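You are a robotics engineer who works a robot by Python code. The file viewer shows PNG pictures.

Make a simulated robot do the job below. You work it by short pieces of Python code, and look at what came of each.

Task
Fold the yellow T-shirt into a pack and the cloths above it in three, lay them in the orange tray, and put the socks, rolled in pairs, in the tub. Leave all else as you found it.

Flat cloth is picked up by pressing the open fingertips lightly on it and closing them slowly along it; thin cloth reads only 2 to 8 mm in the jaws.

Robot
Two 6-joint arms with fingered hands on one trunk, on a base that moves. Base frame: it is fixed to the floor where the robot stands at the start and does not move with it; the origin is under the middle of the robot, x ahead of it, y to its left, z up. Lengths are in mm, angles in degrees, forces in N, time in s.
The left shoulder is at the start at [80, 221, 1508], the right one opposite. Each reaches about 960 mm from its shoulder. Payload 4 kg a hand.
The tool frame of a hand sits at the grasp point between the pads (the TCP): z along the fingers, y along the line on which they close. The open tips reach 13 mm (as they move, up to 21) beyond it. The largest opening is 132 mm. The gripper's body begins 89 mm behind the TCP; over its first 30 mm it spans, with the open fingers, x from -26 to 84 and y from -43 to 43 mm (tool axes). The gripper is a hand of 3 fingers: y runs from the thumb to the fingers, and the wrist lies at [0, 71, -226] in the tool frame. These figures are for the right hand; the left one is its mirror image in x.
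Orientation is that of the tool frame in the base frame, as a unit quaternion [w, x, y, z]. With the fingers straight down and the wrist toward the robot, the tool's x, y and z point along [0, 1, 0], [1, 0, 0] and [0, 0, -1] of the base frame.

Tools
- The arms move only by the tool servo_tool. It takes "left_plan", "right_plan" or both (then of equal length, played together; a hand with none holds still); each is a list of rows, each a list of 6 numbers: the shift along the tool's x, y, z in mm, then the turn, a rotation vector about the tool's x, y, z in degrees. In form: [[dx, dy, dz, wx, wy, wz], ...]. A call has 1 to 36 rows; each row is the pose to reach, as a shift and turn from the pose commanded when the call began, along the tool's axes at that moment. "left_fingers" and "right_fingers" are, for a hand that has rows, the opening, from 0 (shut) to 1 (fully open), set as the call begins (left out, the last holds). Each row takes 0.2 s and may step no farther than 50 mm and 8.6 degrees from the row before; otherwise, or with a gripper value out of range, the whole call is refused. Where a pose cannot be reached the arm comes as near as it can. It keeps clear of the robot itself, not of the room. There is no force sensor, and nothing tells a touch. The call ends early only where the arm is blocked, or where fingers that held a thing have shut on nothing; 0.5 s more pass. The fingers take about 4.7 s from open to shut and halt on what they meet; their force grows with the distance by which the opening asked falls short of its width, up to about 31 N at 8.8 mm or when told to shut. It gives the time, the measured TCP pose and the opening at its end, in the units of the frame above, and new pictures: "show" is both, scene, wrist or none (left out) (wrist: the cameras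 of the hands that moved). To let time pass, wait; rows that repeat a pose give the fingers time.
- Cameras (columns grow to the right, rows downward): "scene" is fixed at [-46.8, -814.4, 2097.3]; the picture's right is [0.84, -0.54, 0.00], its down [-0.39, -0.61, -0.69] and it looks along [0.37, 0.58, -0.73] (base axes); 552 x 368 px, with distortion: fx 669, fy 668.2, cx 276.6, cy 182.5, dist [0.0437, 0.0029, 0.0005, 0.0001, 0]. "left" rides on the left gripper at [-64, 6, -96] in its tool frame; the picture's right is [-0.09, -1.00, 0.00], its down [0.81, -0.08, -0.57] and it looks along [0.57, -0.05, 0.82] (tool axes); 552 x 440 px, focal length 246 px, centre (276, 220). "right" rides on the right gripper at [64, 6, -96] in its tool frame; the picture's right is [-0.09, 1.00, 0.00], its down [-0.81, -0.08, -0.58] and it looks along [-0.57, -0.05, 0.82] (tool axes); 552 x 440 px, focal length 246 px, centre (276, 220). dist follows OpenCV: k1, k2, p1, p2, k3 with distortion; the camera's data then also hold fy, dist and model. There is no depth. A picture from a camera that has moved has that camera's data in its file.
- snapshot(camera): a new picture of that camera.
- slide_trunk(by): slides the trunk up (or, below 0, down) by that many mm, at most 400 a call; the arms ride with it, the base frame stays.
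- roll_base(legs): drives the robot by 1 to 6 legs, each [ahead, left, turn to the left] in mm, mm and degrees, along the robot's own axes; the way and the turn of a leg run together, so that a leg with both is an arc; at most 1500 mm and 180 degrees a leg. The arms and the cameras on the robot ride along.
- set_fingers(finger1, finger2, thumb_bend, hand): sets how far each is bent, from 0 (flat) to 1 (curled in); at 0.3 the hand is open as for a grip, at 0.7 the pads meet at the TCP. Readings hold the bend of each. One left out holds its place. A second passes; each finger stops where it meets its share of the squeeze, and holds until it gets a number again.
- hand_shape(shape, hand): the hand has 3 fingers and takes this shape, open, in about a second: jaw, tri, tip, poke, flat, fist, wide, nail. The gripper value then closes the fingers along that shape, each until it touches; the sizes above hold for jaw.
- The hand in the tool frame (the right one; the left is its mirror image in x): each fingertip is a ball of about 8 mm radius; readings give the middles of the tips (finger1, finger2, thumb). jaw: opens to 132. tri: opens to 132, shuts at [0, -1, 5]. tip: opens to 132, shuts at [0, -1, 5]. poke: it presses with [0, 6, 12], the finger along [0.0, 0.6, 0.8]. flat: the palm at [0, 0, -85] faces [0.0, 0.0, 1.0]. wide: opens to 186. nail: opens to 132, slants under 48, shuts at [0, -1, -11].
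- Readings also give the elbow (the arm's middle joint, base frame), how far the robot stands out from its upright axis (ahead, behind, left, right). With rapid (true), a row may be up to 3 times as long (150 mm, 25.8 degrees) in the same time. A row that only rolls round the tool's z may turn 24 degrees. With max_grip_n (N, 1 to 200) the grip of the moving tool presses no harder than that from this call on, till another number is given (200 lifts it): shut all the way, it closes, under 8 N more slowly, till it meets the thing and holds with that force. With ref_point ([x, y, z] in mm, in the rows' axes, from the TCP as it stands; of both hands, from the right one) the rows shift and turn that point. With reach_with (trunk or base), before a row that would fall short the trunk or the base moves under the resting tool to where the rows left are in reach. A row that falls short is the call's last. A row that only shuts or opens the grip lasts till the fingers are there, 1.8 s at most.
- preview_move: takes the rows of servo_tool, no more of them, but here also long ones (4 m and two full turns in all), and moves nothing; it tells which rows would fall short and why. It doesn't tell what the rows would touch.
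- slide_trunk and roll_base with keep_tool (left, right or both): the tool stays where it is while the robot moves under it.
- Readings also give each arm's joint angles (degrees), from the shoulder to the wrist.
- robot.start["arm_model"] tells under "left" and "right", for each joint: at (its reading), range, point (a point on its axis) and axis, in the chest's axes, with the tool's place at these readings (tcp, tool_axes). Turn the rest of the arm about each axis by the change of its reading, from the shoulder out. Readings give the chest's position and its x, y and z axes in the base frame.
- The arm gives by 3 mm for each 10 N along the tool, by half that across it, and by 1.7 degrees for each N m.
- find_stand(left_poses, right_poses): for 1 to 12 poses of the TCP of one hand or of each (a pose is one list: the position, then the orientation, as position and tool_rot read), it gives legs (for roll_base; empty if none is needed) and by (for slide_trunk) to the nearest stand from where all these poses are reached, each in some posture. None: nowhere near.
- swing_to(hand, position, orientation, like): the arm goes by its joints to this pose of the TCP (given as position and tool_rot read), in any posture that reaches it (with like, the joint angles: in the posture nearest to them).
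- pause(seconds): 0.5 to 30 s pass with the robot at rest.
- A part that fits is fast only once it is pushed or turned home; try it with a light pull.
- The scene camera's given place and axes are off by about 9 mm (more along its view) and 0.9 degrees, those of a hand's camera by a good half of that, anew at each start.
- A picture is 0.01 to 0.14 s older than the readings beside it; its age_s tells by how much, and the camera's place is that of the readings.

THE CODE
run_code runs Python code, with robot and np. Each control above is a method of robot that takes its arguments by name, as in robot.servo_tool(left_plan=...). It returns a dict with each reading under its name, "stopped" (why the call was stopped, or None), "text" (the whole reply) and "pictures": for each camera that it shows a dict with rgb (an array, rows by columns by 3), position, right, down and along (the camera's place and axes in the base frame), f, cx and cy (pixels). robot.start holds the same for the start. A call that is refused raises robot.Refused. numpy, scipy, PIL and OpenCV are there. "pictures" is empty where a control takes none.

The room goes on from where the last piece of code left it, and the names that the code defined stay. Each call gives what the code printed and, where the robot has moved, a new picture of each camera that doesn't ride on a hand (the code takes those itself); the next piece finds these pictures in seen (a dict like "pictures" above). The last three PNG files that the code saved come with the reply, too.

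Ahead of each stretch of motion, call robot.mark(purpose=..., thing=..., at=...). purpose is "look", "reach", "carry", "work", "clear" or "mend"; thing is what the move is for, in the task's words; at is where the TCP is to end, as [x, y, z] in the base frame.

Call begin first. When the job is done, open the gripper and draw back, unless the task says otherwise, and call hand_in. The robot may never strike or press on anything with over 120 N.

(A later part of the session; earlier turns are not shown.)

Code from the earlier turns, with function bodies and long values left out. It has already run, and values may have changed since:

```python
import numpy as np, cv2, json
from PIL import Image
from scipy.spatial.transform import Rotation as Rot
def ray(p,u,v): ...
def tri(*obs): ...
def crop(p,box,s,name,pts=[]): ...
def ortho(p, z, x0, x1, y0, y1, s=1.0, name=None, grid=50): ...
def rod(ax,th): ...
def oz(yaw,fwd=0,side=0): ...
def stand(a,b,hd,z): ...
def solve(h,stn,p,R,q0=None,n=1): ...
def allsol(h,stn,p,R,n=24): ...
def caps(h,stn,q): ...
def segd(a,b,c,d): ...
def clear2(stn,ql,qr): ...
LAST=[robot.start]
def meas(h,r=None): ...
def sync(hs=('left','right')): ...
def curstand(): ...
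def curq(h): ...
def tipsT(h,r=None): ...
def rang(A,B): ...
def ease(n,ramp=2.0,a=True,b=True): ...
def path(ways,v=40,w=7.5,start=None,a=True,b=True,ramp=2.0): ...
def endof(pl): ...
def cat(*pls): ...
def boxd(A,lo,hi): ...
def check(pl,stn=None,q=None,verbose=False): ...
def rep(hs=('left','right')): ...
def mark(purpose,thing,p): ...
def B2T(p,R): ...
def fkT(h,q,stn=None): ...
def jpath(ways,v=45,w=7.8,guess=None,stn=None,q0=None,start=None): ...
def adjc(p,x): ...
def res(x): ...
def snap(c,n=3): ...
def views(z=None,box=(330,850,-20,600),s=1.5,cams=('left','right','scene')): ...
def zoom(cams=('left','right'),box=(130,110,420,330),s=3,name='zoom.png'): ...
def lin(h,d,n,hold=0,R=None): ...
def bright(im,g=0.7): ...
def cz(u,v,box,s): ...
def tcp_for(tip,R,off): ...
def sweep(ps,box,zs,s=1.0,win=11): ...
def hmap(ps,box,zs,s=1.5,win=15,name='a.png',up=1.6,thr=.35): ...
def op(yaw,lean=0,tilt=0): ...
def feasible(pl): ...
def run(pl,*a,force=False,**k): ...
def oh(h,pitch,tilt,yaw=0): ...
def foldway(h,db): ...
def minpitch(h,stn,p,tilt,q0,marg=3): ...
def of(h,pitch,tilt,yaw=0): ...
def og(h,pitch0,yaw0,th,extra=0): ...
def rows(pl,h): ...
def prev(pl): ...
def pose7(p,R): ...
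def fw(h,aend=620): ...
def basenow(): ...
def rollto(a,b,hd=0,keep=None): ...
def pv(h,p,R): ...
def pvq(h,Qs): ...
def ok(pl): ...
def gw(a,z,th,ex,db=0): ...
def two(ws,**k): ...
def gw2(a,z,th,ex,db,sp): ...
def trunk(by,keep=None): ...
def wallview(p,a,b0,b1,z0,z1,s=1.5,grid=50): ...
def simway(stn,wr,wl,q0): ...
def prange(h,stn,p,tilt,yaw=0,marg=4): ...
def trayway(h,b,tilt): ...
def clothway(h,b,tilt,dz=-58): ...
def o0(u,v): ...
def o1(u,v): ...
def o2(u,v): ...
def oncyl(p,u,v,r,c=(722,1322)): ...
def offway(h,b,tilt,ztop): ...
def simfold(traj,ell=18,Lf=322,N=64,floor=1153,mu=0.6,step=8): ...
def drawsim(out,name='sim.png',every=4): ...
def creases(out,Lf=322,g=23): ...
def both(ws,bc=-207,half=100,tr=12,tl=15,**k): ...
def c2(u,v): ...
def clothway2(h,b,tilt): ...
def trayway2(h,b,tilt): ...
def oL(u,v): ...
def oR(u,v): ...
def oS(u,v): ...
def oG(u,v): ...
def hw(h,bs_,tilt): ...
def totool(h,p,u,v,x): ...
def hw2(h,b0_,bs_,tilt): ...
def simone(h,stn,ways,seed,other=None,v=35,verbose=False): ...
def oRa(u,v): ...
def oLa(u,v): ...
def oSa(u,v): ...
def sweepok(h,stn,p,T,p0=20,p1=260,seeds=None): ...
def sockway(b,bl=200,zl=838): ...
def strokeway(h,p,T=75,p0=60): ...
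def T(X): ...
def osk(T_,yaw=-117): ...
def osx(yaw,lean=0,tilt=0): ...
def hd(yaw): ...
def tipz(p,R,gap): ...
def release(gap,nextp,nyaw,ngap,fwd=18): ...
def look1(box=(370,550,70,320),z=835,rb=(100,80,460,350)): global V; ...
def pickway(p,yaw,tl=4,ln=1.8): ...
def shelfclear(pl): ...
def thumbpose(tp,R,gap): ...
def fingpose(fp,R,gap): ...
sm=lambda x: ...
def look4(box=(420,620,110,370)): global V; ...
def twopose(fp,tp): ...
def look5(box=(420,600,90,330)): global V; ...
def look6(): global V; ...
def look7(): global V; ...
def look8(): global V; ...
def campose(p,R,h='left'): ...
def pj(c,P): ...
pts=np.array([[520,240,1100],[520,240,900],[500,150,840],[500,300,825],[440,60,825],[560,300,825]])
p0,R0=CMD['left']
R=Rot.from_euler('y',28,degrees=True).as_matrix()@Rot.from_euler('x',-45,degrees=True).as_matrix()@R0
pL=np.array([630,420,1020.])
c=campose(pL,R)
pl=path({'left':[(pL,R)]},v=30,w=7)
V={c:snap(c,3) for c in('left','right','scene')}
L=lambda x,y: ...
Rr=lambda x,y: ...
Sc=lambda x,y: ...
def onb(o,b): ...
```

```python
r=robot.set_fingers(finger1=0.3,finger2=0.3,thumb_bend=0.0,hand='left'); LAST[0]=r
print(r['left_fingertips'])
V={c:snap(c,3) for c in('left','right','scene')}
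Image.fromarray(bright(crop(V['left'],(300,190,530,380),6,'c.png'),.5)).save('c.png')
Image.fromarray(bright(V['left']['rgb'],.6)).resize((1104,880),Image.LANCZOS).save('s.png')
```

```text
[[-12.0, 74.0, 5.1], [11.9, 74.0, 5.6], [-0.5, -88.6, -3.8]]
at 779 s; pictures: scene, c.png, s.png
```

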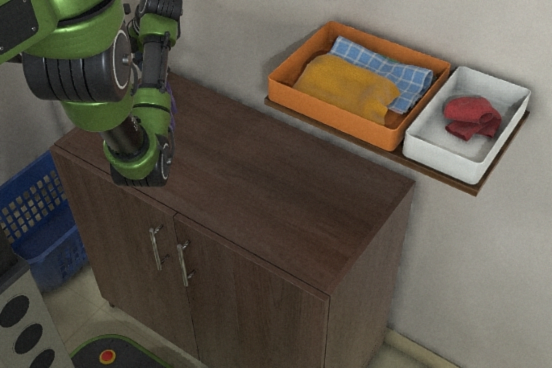

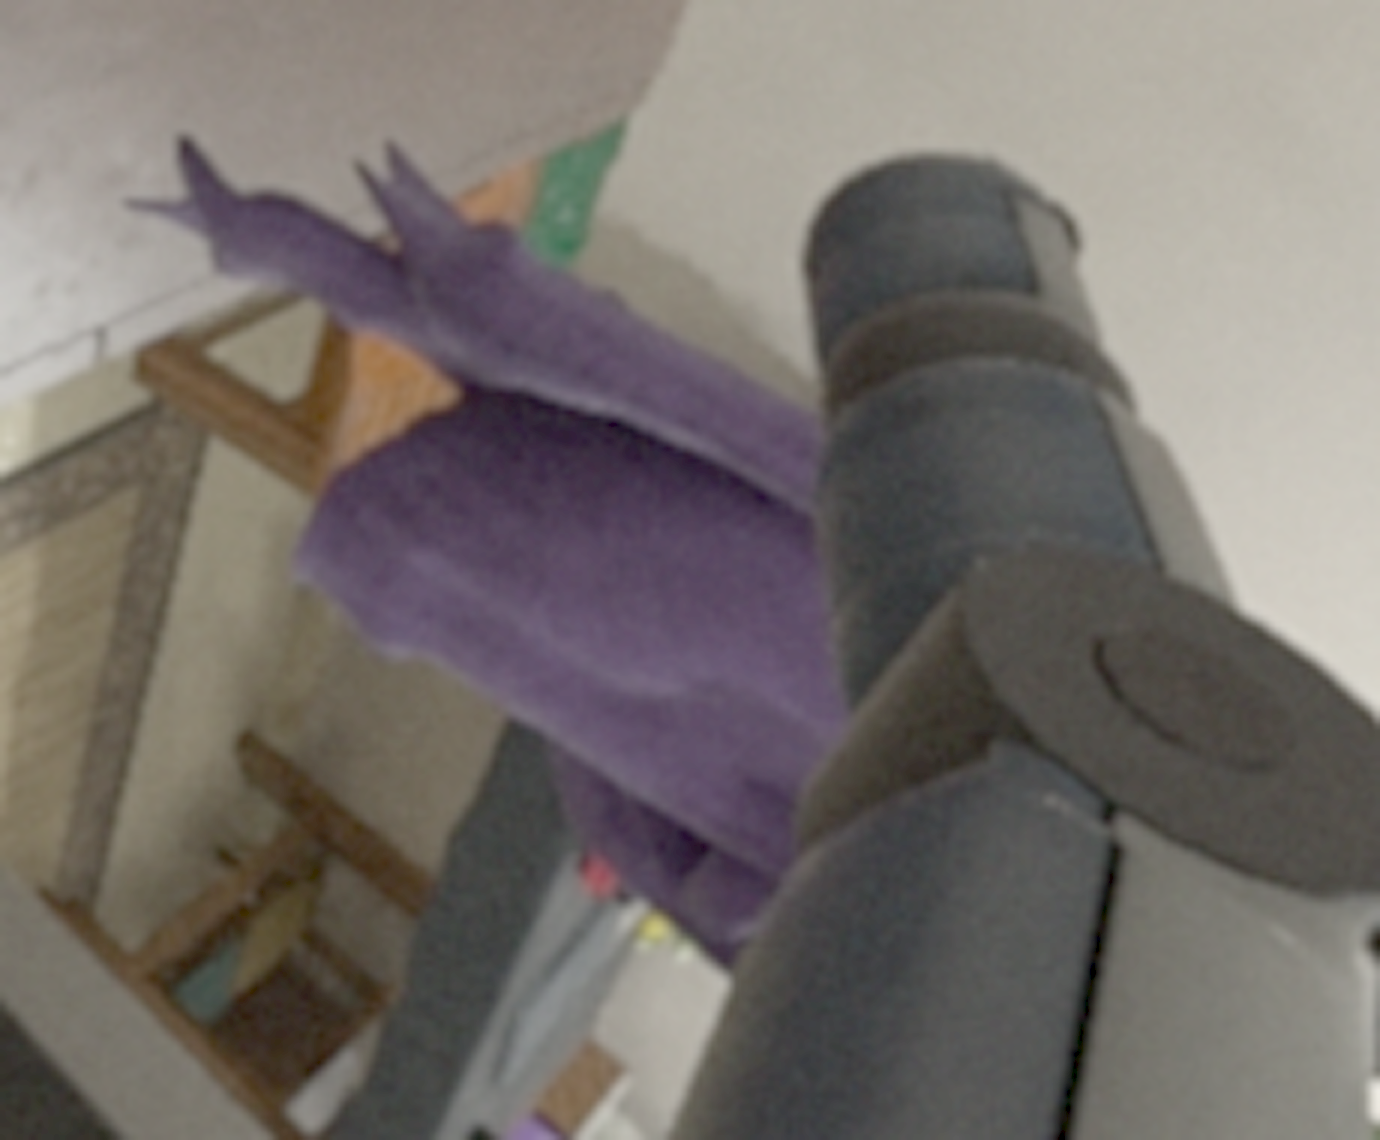

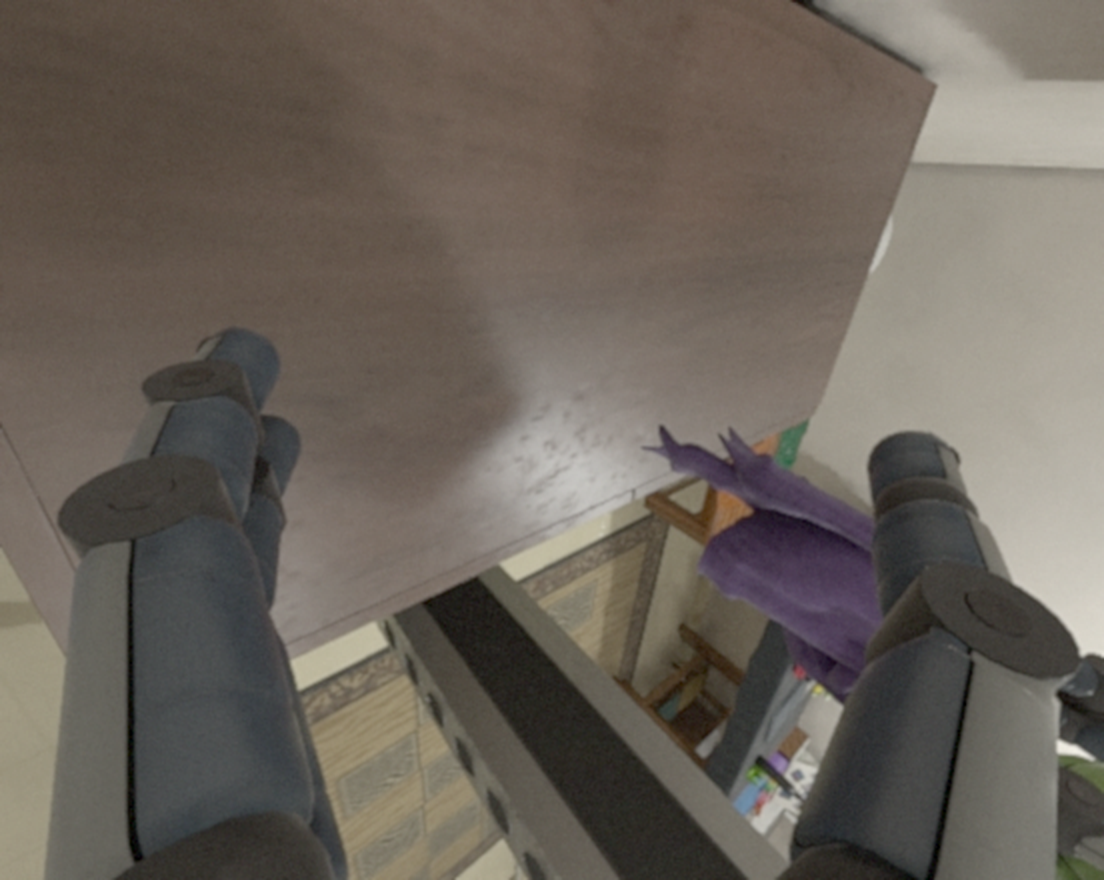

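```python
import os,glob
print(sorted([(round(os.path.getmtime(f))%100000,f) for f in glob.glob('*.png')]))
def ispic(x): return isinstance(x,dict) and 'rgb' in x
names=[]
for k,v in list(globals().items()):
    if ispic(v): names.append((k,np.round(v['position']).tolist()))
    elif isinstance(v,dict) and v and all(ispic(x) for x in v.values()): names.append((k,{c:np.round(x['position']).tolist() for c,x in v.items()}))
print(names)
Image.fromarray(bright(robot.start['pictures']['scene']['rgb'],.7)).resize((1656,1104),Image.LANCZOS).save('c.png')
```

```text
[(37861, 'scene0.png'), (37862, 'left0.png'), (37863, 'right0.png'), (39992, 'z0.png'), (41502, 'w.png'), (41941, 'sim14.png'), (41941, 'sim22.png'), (42048, 'sim.png'), (50088, 'b.png'), (50807, 'a.png'), (51070, 'scene_big.png'), (51071, 'zoom.png'), (56041, 'z1.png'), (57203, 'c2.png'), (57313, 'scene.png'), (61446, 't.png'), (62324, 'top.png'), (62457, 'hands.png'), (62687, 'c.png'), (62688, 's.png')]
[('seen', {'scene': [-47.0, -814.0, 2097.0]}), ('SC0', [-47.0, -814.0, 2097.0]), ('SC', [-49.0, -814.0, 2096.0]), ('ST', [-369.0, -727.0, 2096.0]), ('RT_', [381.0, -336.0, 898.0]), ('A1', {'scene': [-369.0, -727.0, 2096.0], 'left': [480.0, 509.0, 1176.0], 'right': [450.0, 112.0, 1177.0]}), ('A2', {'scene': [-369.0, -727.0, 2096.0], 'left': [479.0, 507.0, 1078.0], 'right': [451.0, 110.0, 1078.0]}), ('S0', [-368.0, -728.0, 2097.0]), ('V', {'left': [685.0, 490.0, 1098.0], 'right': [566.0, 222.0, 1212.0], 'scene': [-369.0, -727.0, 2098.0]}), ('pl_', [562.0, 197.0, 1086.0]), ('Rr_', [598.0, 219.0, 1106.0]), ('WL0', [387.0, 462.0, 1111.0]), ('L0', [387.0, 462.0, 1112.0]), ('L1', [517.0, 686.0, 1072.0]), ('R1c', [513.0, 586.0, 1076.0]), ('Rr2', [613.0, 590.0, 1130.0]), ('Ll2', [608.0, 695.0, 1135.0]), ('Rr3', [584.0, 597.0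, 1102.0]), ('Ls', [624.0, -149.0, 1557.0]), ('Rs', [623.0, -265.0, 1564.0]), ('Sc1', [-369.0, -727.0, 2098.0]), ('Lb0', [504.0, -144.0, 1323.0]), ('Lp0', [502.0, 193.0, 1323.0]), ('Rp0', [505.0, 80.0, 1331.0]), ('Lp1', [517.0, 200.0, 1073.0]), ('Rp1', [514.0, 107.0, 1079.0]), ('pr_', [587.0, 110.0, 1105.0]), ('Ra_', [460.0, 403.0, 1003.0]), ('La_', [683.0, 457.0, 1062.0]), ('Sa_', [-369.0, -727.0, 2098.0]), ('L_', [478.0, 337.0, 952.0]), ('Rk', [606.0, 18.0, 1368.0]), ('Sc0', [-369.0, -727.0, 2098.0])]
at 779 s; pictures: c.png
```

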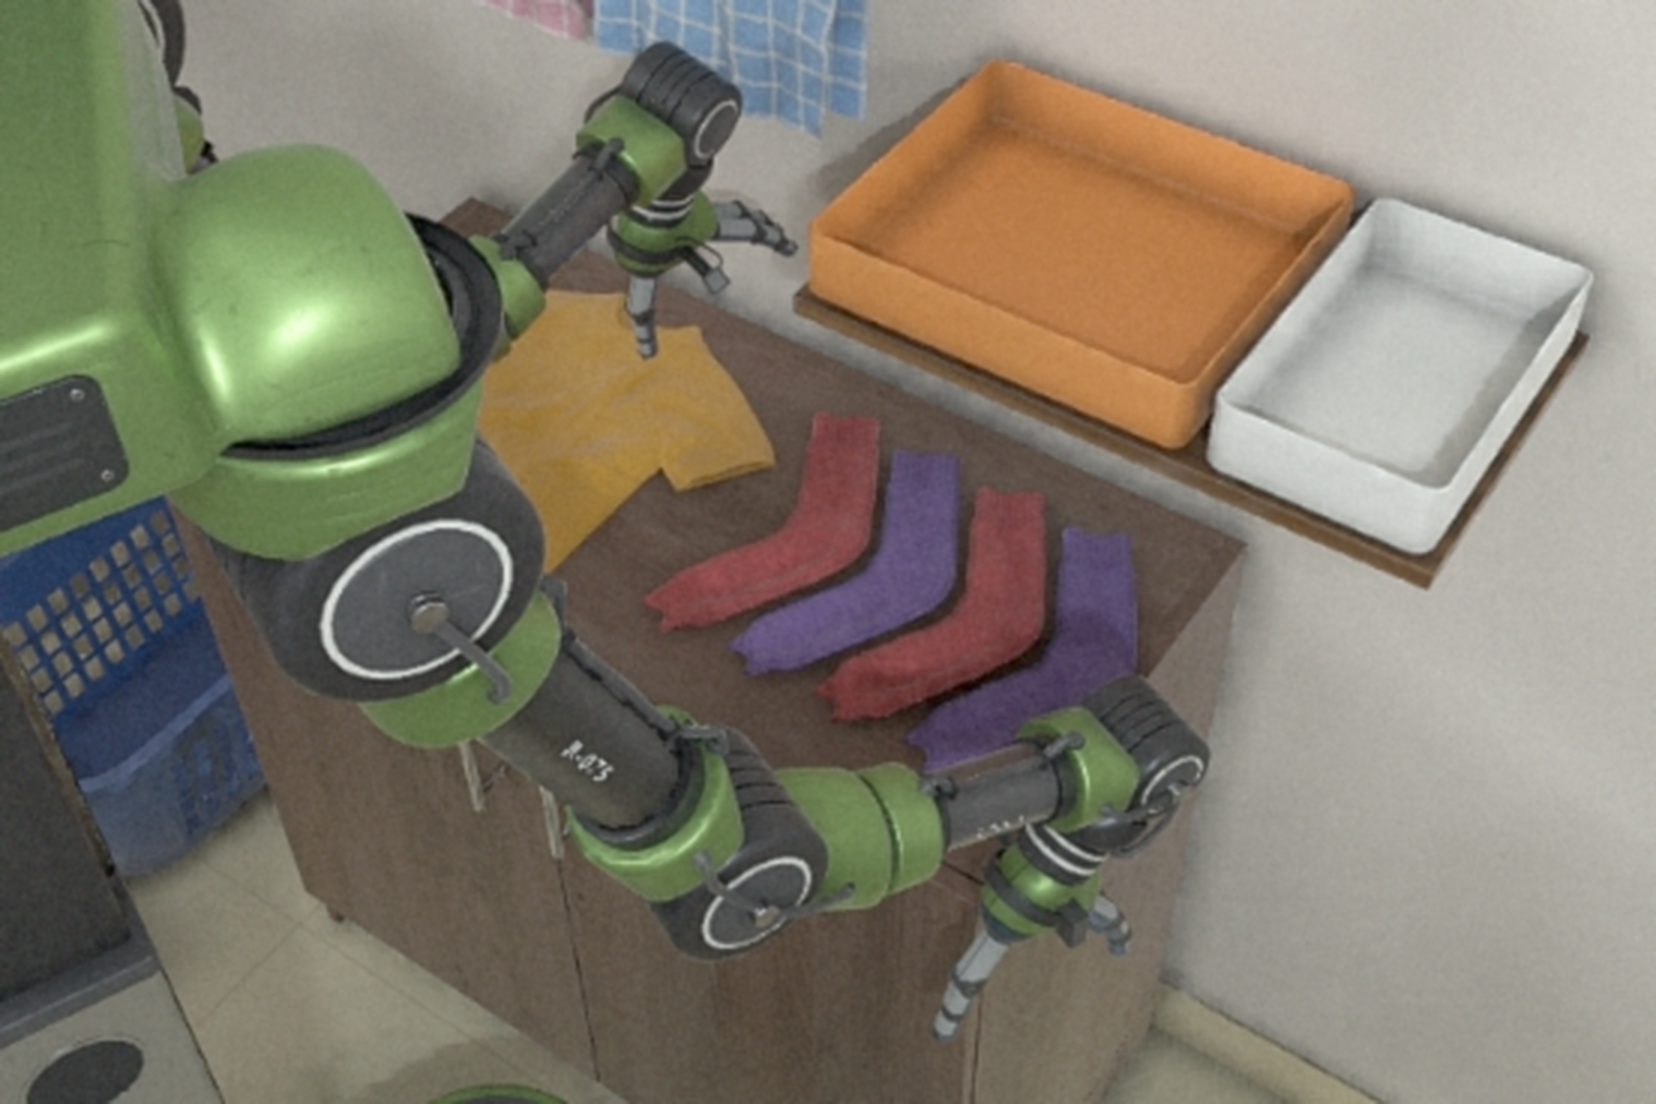

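```python
sc=dict(V['scene']); sc['rgb']=robot.start['pictures']['scene']['rgb']
im=ortho(sc,823,380,820,-340,200,2.4)
Image.fromarray(bright(im,.7)).save('c.png')
```

```text
at 779 s; pictures: c.png
```

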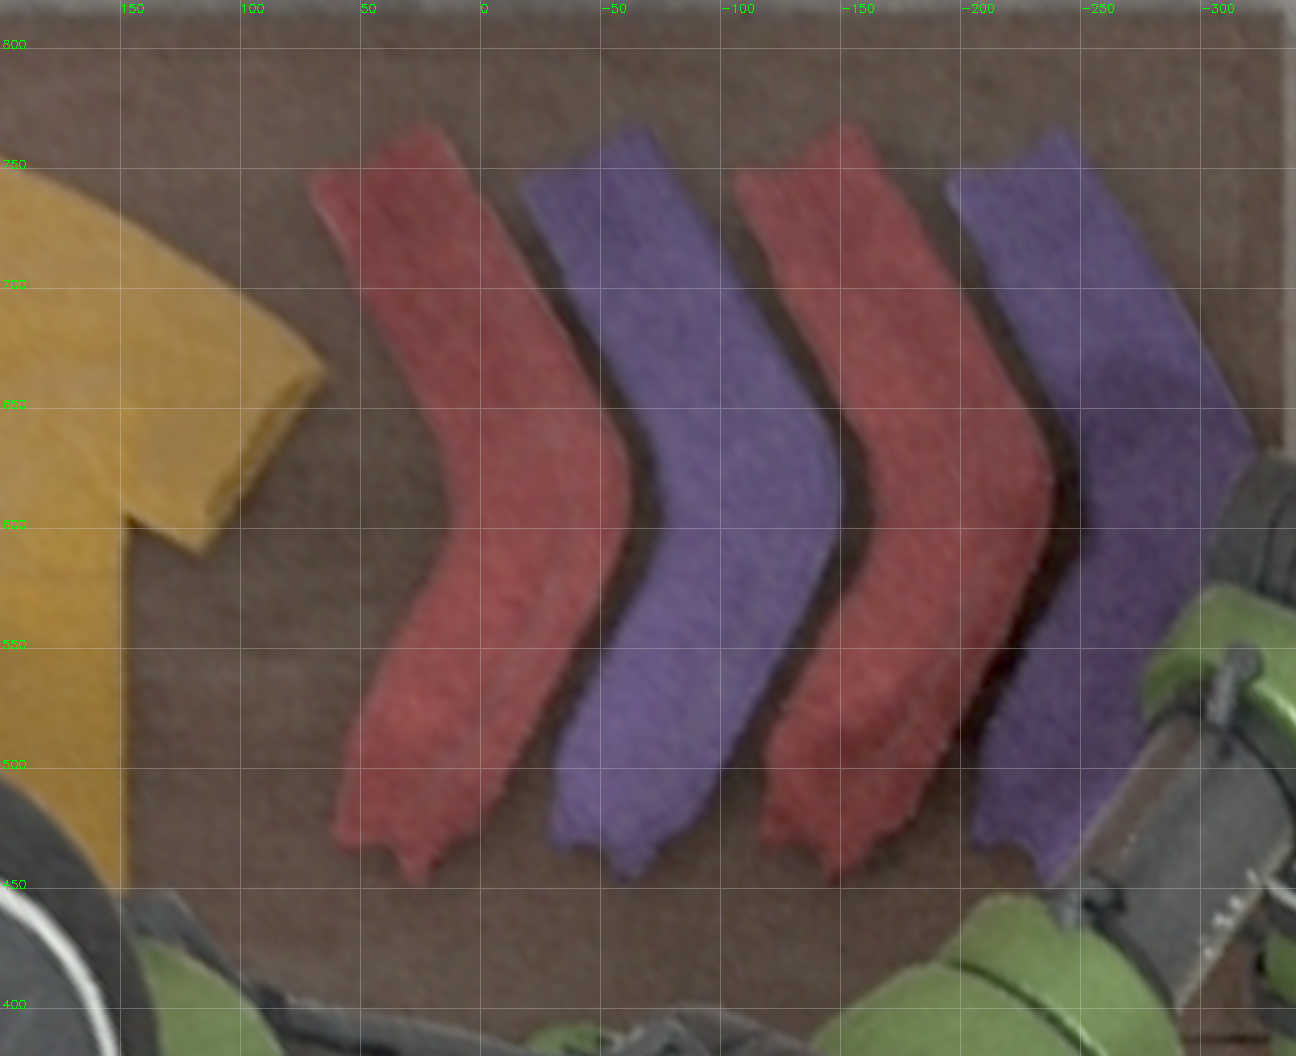

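```python
pl=path({'right':[((478,335,1062),osx(-92,0,0)),((472,352,1012),osx(-91,-3,0)),((470,300,955),osx(-90,-10,0)),((467,225,890),osx(-90,-20,0)),((465,165,850),osx(-90,-30,0))]},v=[32,20,26,28,24])
check(pl)
if ok(pl):
    mark('mend','purple socks',(465,165,850)); r=run(pl)
def look9(box=(390,620,-20,400),z=830,lc=(200,150,400,290),rc=(0,0,552,330)):
    global V
    V={c:snap(c,3) for c in('right','left','scene')}
    Image.fromarray(bright(crop(V['right'],rc,2.6,'c.png'),.55)).save('c.png')
    Image.fromarray(bright(np.hstack([crop(V['left'],lc,5,'s.png'),crop(V['scene'],(110,90,250,230),5,'s.png')]),.55)).save('s.png')
    Image.fromarray(bright(np.hstack([ortho(V[c],z,*box,2.2) for c in('right','left')]))).save('top.png')
look9()
```

```text
rows 17 {'right': [0.0, 0.0, 23.3, 7.2]} arms 87 {'shelf': (77, 'r', 3, 15), 'trayfront': (100, 'r', 3, 15), 'wall': (245, 'r', 6, 0), 'top': (85, 'r', 4, 16), 'rail': (149, 'r', 3, 0), 'trayleft': (103, 'r', 3, 15), 'trayright': (336, 'r', 3, 16), 'tubfront': (351, 'r', 3, 16), 'tubback': (470, 'r', 3, 16), 'tubright': (497, 'r', 3, 16)}
   q {'right': [-9.0, 6.0, 61.0, 74.0, -74.0, 71.0]}
t 783.0 right [465.2 166.  851.3] err [0.2 1.  1.3] 0.3 gap 0.0 tips [[12.3, 6.1, 4.5], [-12.3, 5.5, 6.6], [0.6, -8.1, 5.1]] tipz [844.4 842.8 851. ]
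at 783 s; pictures: scene, c.png, s.png, top.png
```

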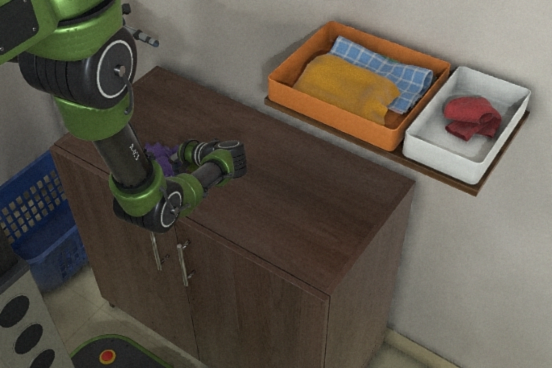

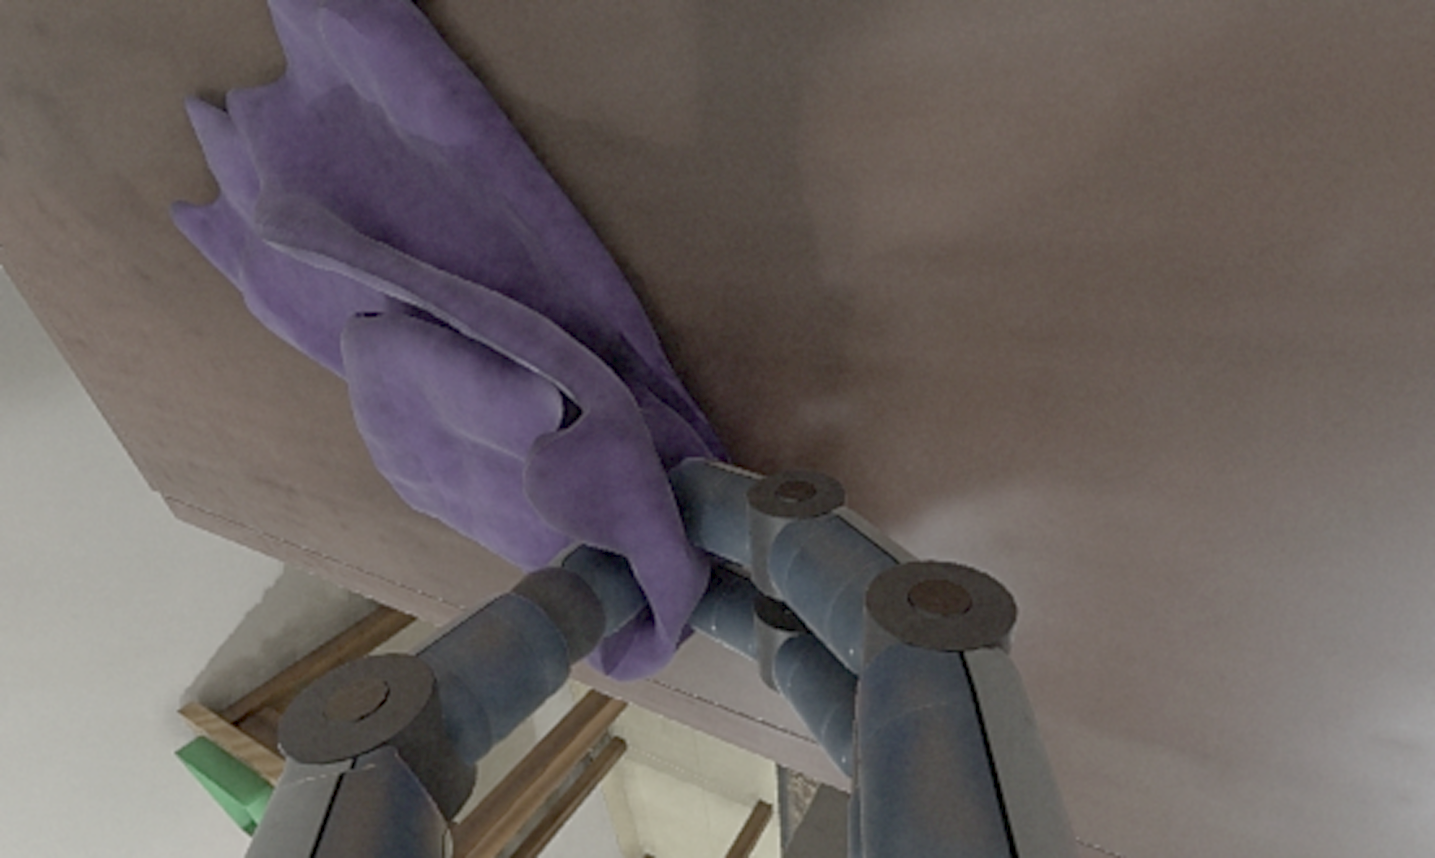

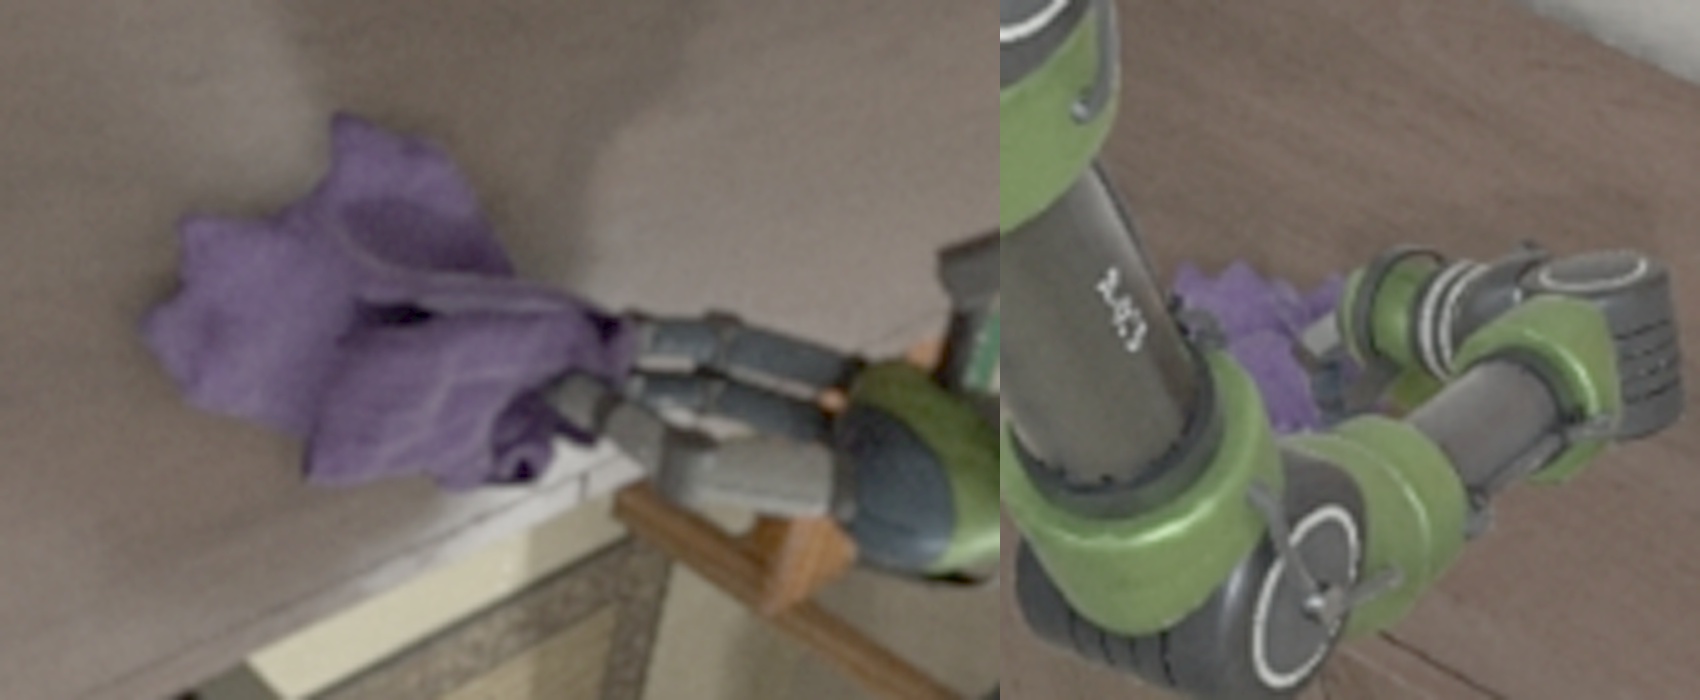

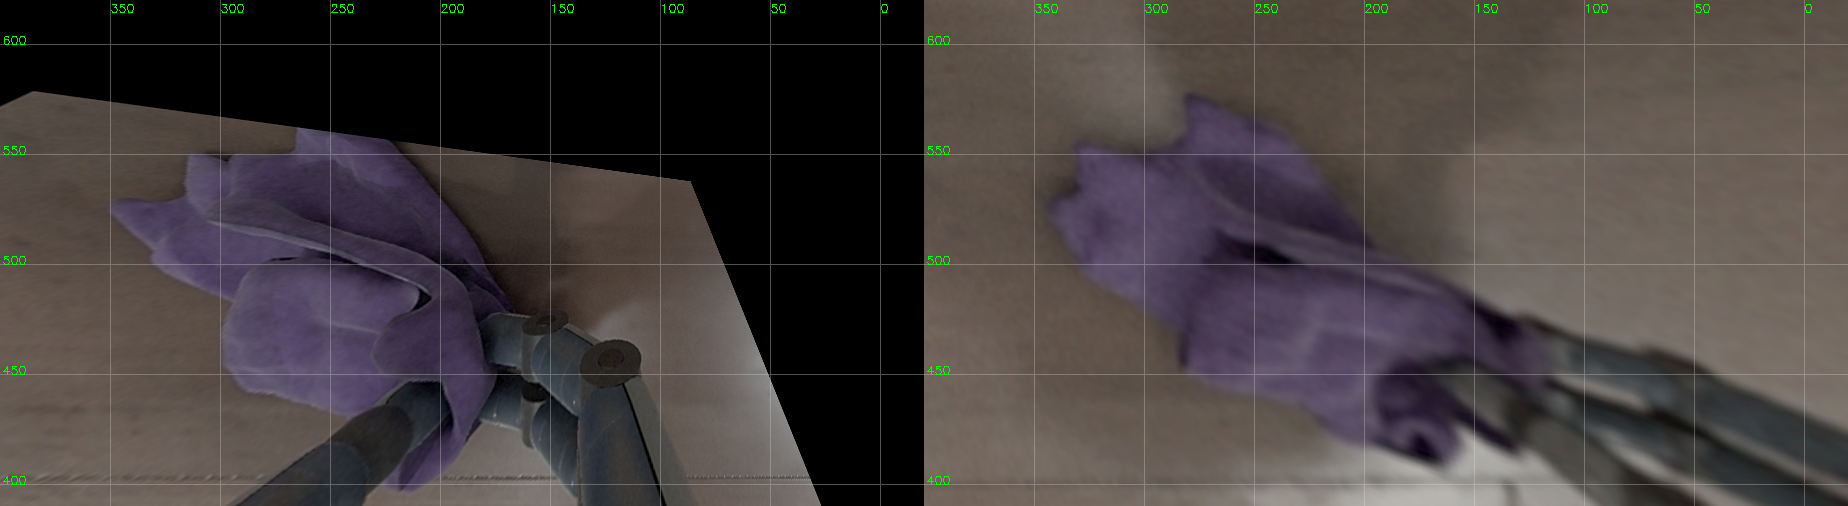

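```python
mark('mend','purple socks',(470,262,915))
r=run({'right':lin('right',[0,0,0],1,0)},fr=44/132,max_grip_n=200)
pl=path({'right':[((465,150,876),osx(-90,-28,0)),((466,160,912),osx(-90,-18,0)),((468,215,925),osx(-91,-3,0)),((470,262,915),osx(-92,8,0))]},v=26)
check(pl)
if ok(pl): r=run(pl)
look9(box=(390,600,100,380),z=835)
```

```text
t 784.0 right [465.  165.9 851. ] err [-0.   0.9  1. ] 0.3 gap 45.4 tips [[12.2, 29.8, 5.1], [-12.3, 29.8, 4.9], [-0.6, -30.7, 4.1]] tipz [831.7 831.8 862.8]
rows 8 {'right': [0.0, 0.0, 38.0, 11.6]} arms 133 {'shelf': (53, 'r', 3, 1), 'trayfront': (71, 'r', 3, 2), 'wall': (270, 'r', 6, 7), 'top': (94, 'r', 4, 0), 'rail': (234, 'r', 3, 7), 'trayleft': (75, 'r', 3, 2), 'trayright': (318, 'r', 3, 1), 'tubfront': (333, 'r', 3, 1), 'tubback': (460, 'r', 3, 1), 'tubright': (479, 'r', 3, 1)}
   q {'right': [-38.0, 16.0, 73.0, 26.0, -69.0, 125.0]}
t 786.3 right [469.6 262.2 915.9] err [-0.4  0.2  0.9] 0.2 gap 45.4 tips [[12.2, 29.8, 5.1], [-12.3, 29.8, 4.9], [-0.6, -30.7, 4.1]] tipz [914.9 915.1 907.7]
at 786 s; pictures: scene, c.png, s.png, top.png
```

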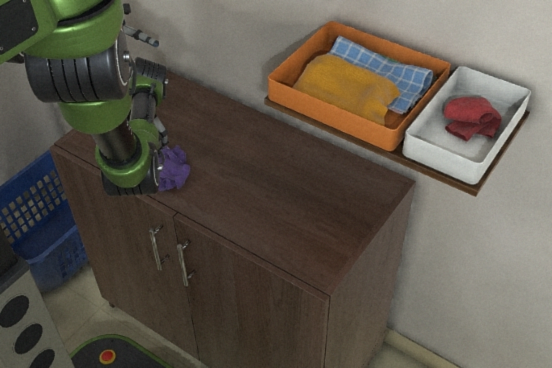

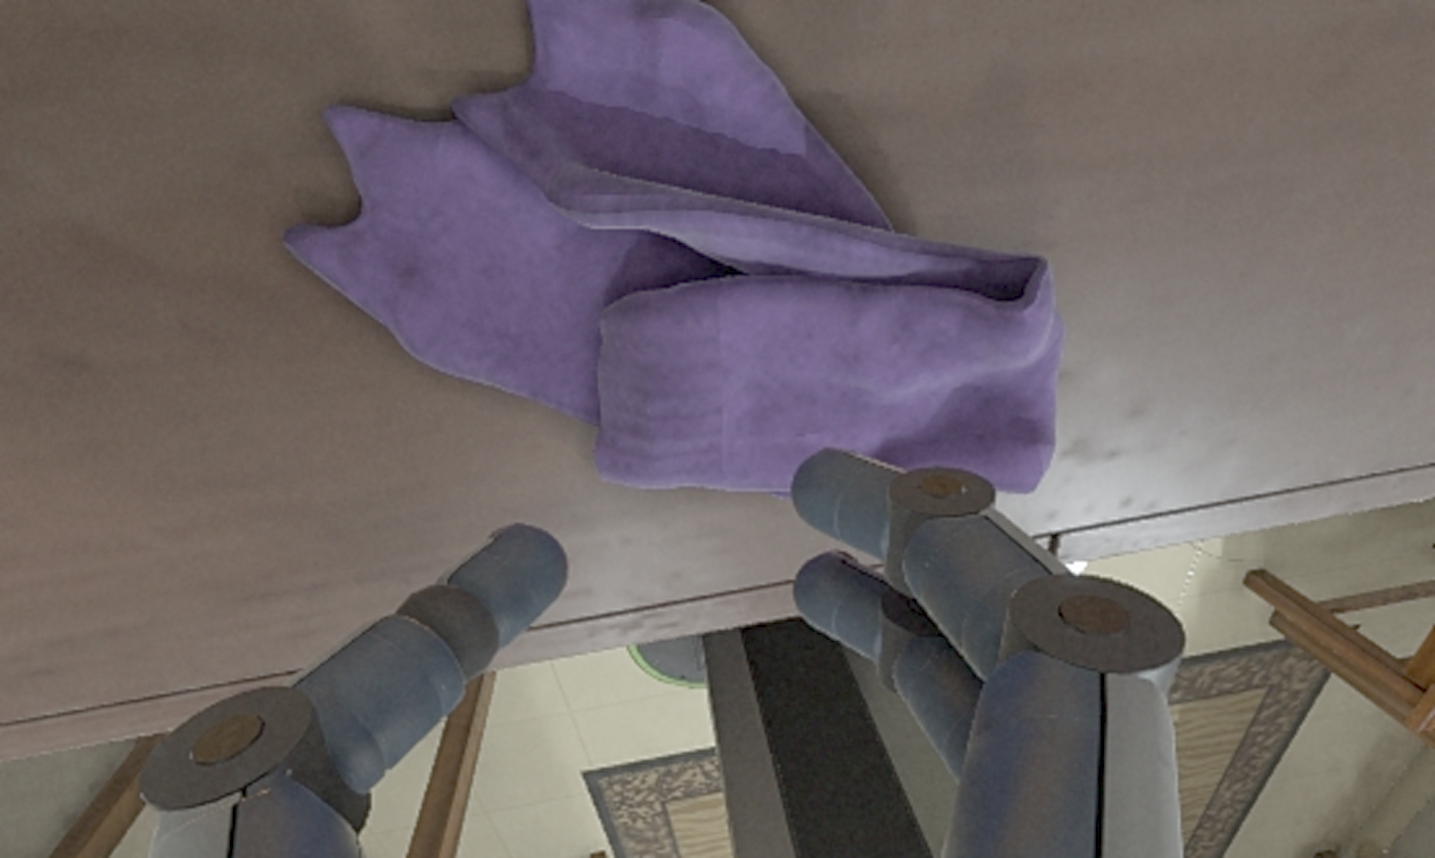

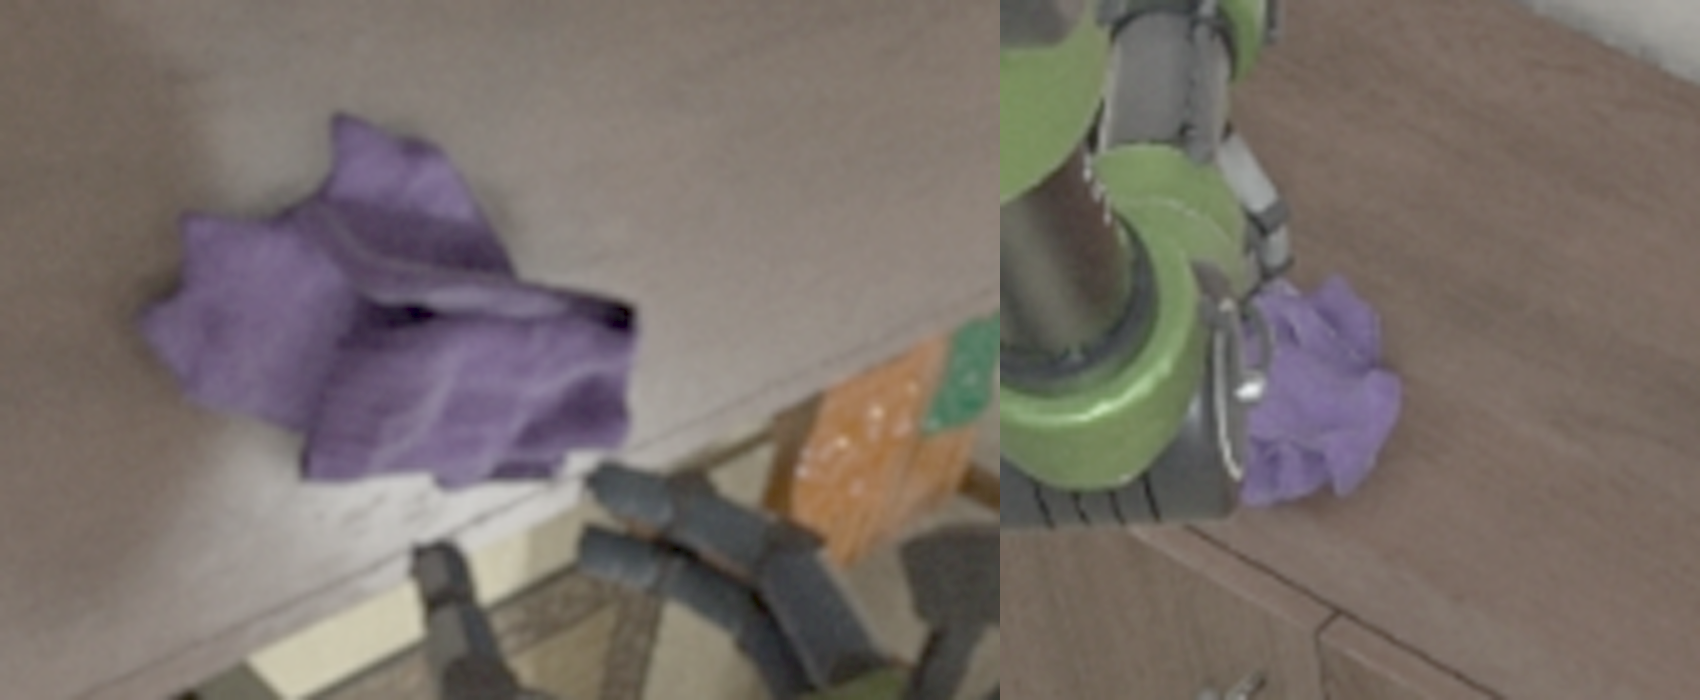

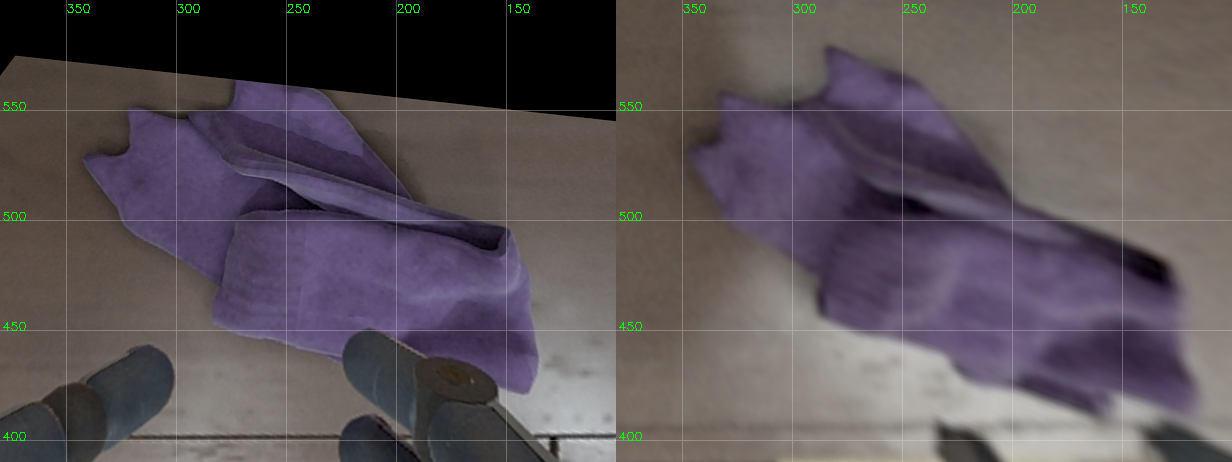

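```python
L=lambda x,y:(V['left'],200+x/5-.5,150+y/5-.5)
Rr=lambda x,y:(V['right'],x/2.6-.5,y/2.6-.5)
print('cuff corner robot',tri(L(305,472),Rr(598,470)))
print('cuff corner wall',tri(L(357,322),Rr(603,312)))
print('rib wall',tri(L(440,322),Rr(720,281)))
print('rib robot',tri(L(400,476),Rr(725,489)))
print('fold wall',tri(L(635,303),Rr(1045,260)))
print('fold robot',tri(L(628,440),Rr(1038,488)))
print('p2 toe',tri(L(137,325),Rr(285,240)),tri(L(185,215),Rr(328,108)))
Image.fromarray(bright(crop(V['left'],(235,190,345,260),12,'s.png'),.5)).save('s.png')
Image.fromarray(bright(crop(V['right'],(200,60,420,210),6,'c.png'),.5)).save('c.png')
```

```text
cuff corner robot (array([455.7, 283.8, 831.4]), [0.6, 0.6])
cuff corner wall (array([504.8, 269.9, 833.7]), [4.3, 4.3])
rib wall (array([505.4, 240.5, 841.6]), [0.1, 0.1])
rib robot (array([443.8, 245.9, 836.5]), [0.2, 0.2])
fold wall (array([501.9, 164.3, 860.1]), [0.1, 0.1])
fold robot (array([443.1, 158. , 864.6]), [1.6, 1.6])
p2 toe (array([527.4, 344.3, 831. ]), [0.9, 0.9]) (array([552.2, 325. , 823. ]), [0.1, 0.1])
at 786 s; pictures: s.png, c.png
```

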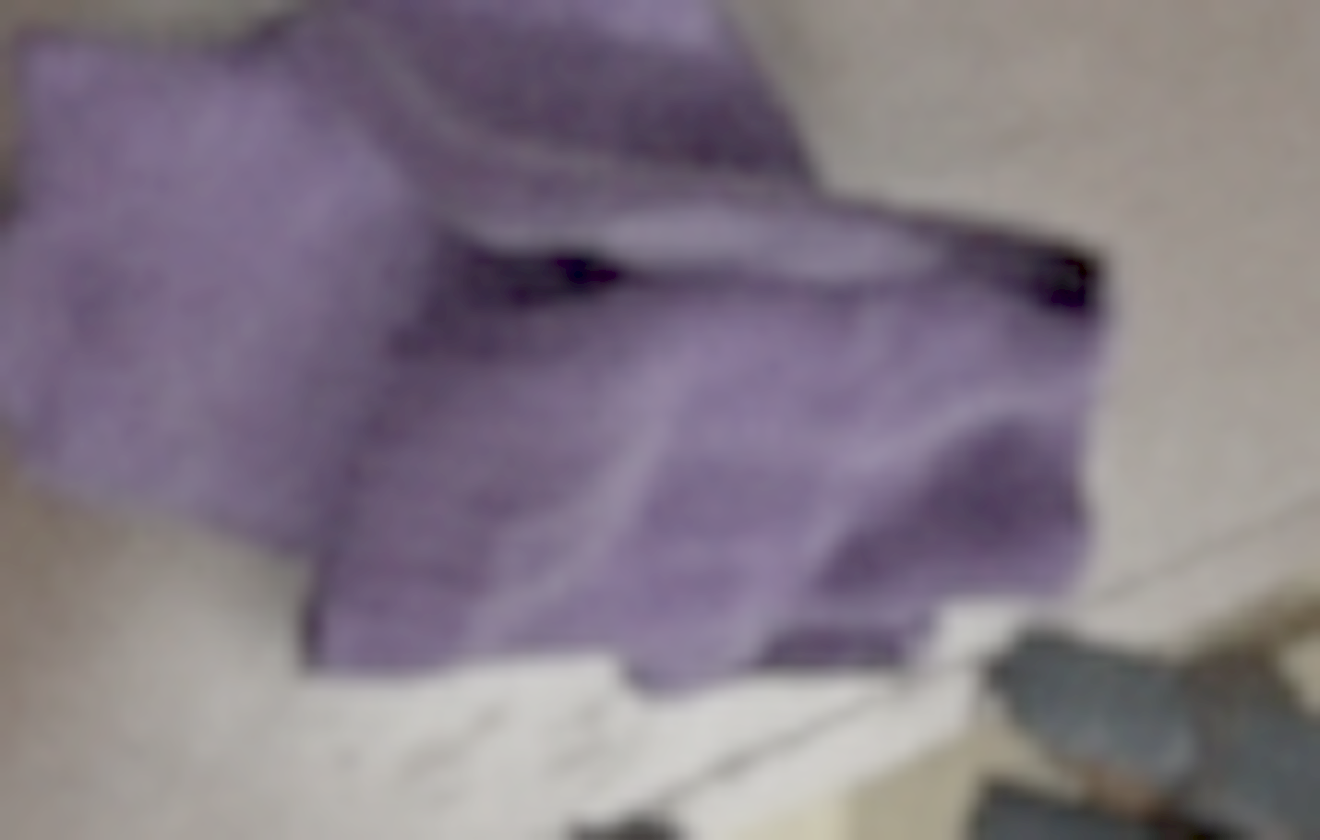

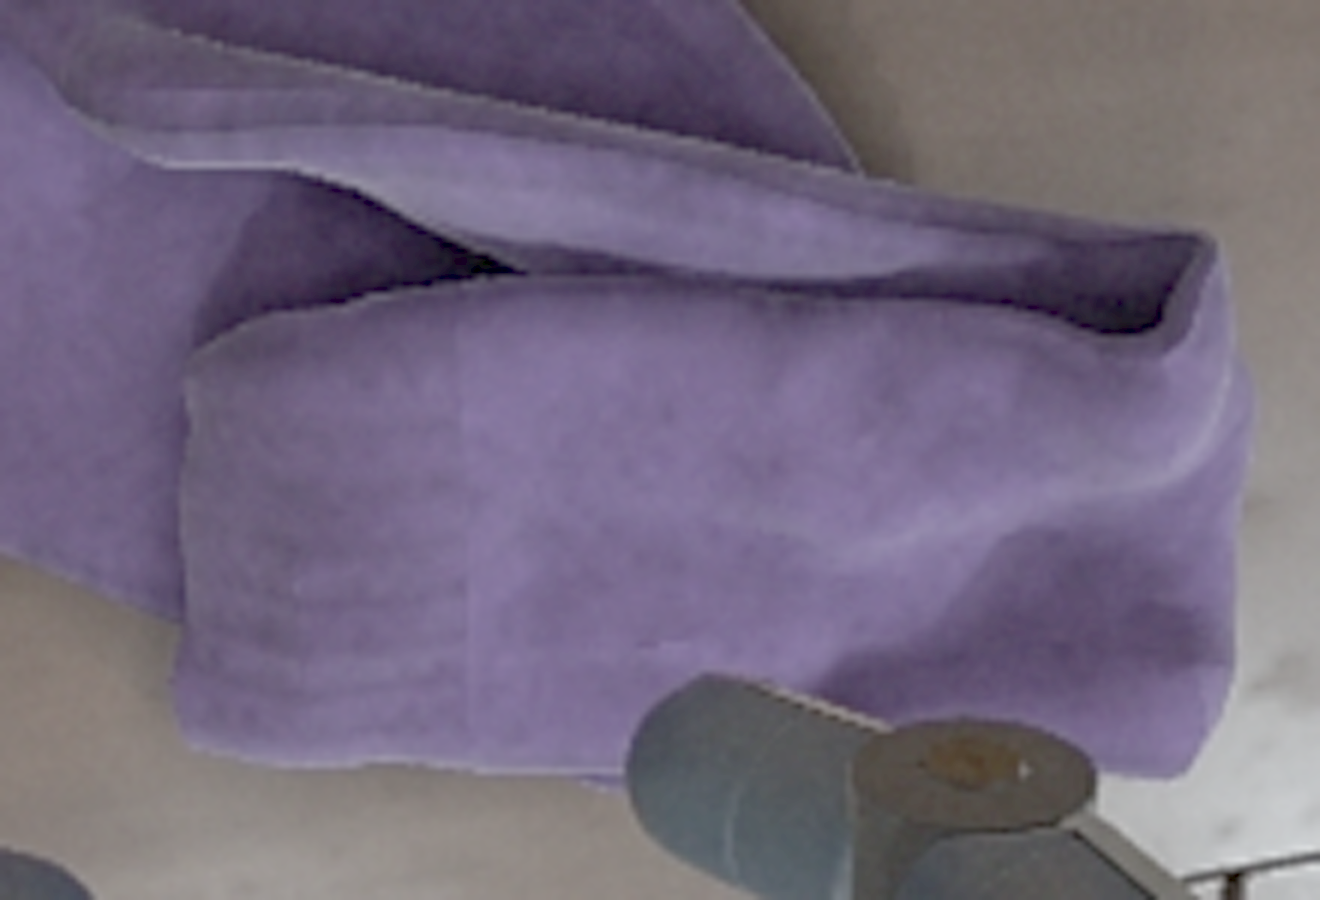

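```python
p,R,g=twopose((464.5,241,838.5),(471.5,291,834.5)); print(p,g)
mark('mend','purple socks',p)
pl=path({'right':[(p+[0,0,25],R),(p,R)]},v=[24,12])
check(pl); r=run(pl,fr=g/132)
r=run({'right':lin('right',[0.8,6,-0.5],6,2)},fr=0,max_grip_n=20)
look9(box=(390,600,100,380),z=835,rc=(100,60,450,300))
```

```text
[468.  266.3 841.1] 34.34582904840239
rows 6 {'right': [0.0, 0.0, 46.4, 5.3]} arms 136 {'shelf': (208, 'r', 3, 1), 'trayfront': (219, 'r', 3, 0), 'wall': (270, 'r', 6, 0), 'top': (91, 'r', 4, 5), 'rail': (242, 'r', 3, 0), 'trayleft': (220, 'r', 3, 0), 'trayright': (450, 'r', 1, 5), 'tubfront': (462, 'r', 1, 5), 'tubback': (619, 'r', 3, 0), 'tubright': (586, 'r', 1, 0)}
   q {'right': [-38.0, 18.0, 57.0, 30.0, -53.0, 122.0]}
t 787.9 right [467.7 266.9 841.9] err [-0.3  0.6  0.8] 0.2 gap 33.3 tips [[12.6, 25.8, 5.5], [-11.5, 24.9, 4.8], [0.4, -25.6, 4.2]] tipz [838.9 839.5 835.2]
t 791.2 right [468.9 273.  841.6] err [0.1 0.7 1. ] 0.2 gap 0.0 tips [[12.1, 5.3, 5.7], [-11.2, 2.4, 5.9], [0.0, -3.7, 3.8]] tipz [836.4 836.  837.5]
at 791 s; pictures: scene, c.png, s.png, top.png
```

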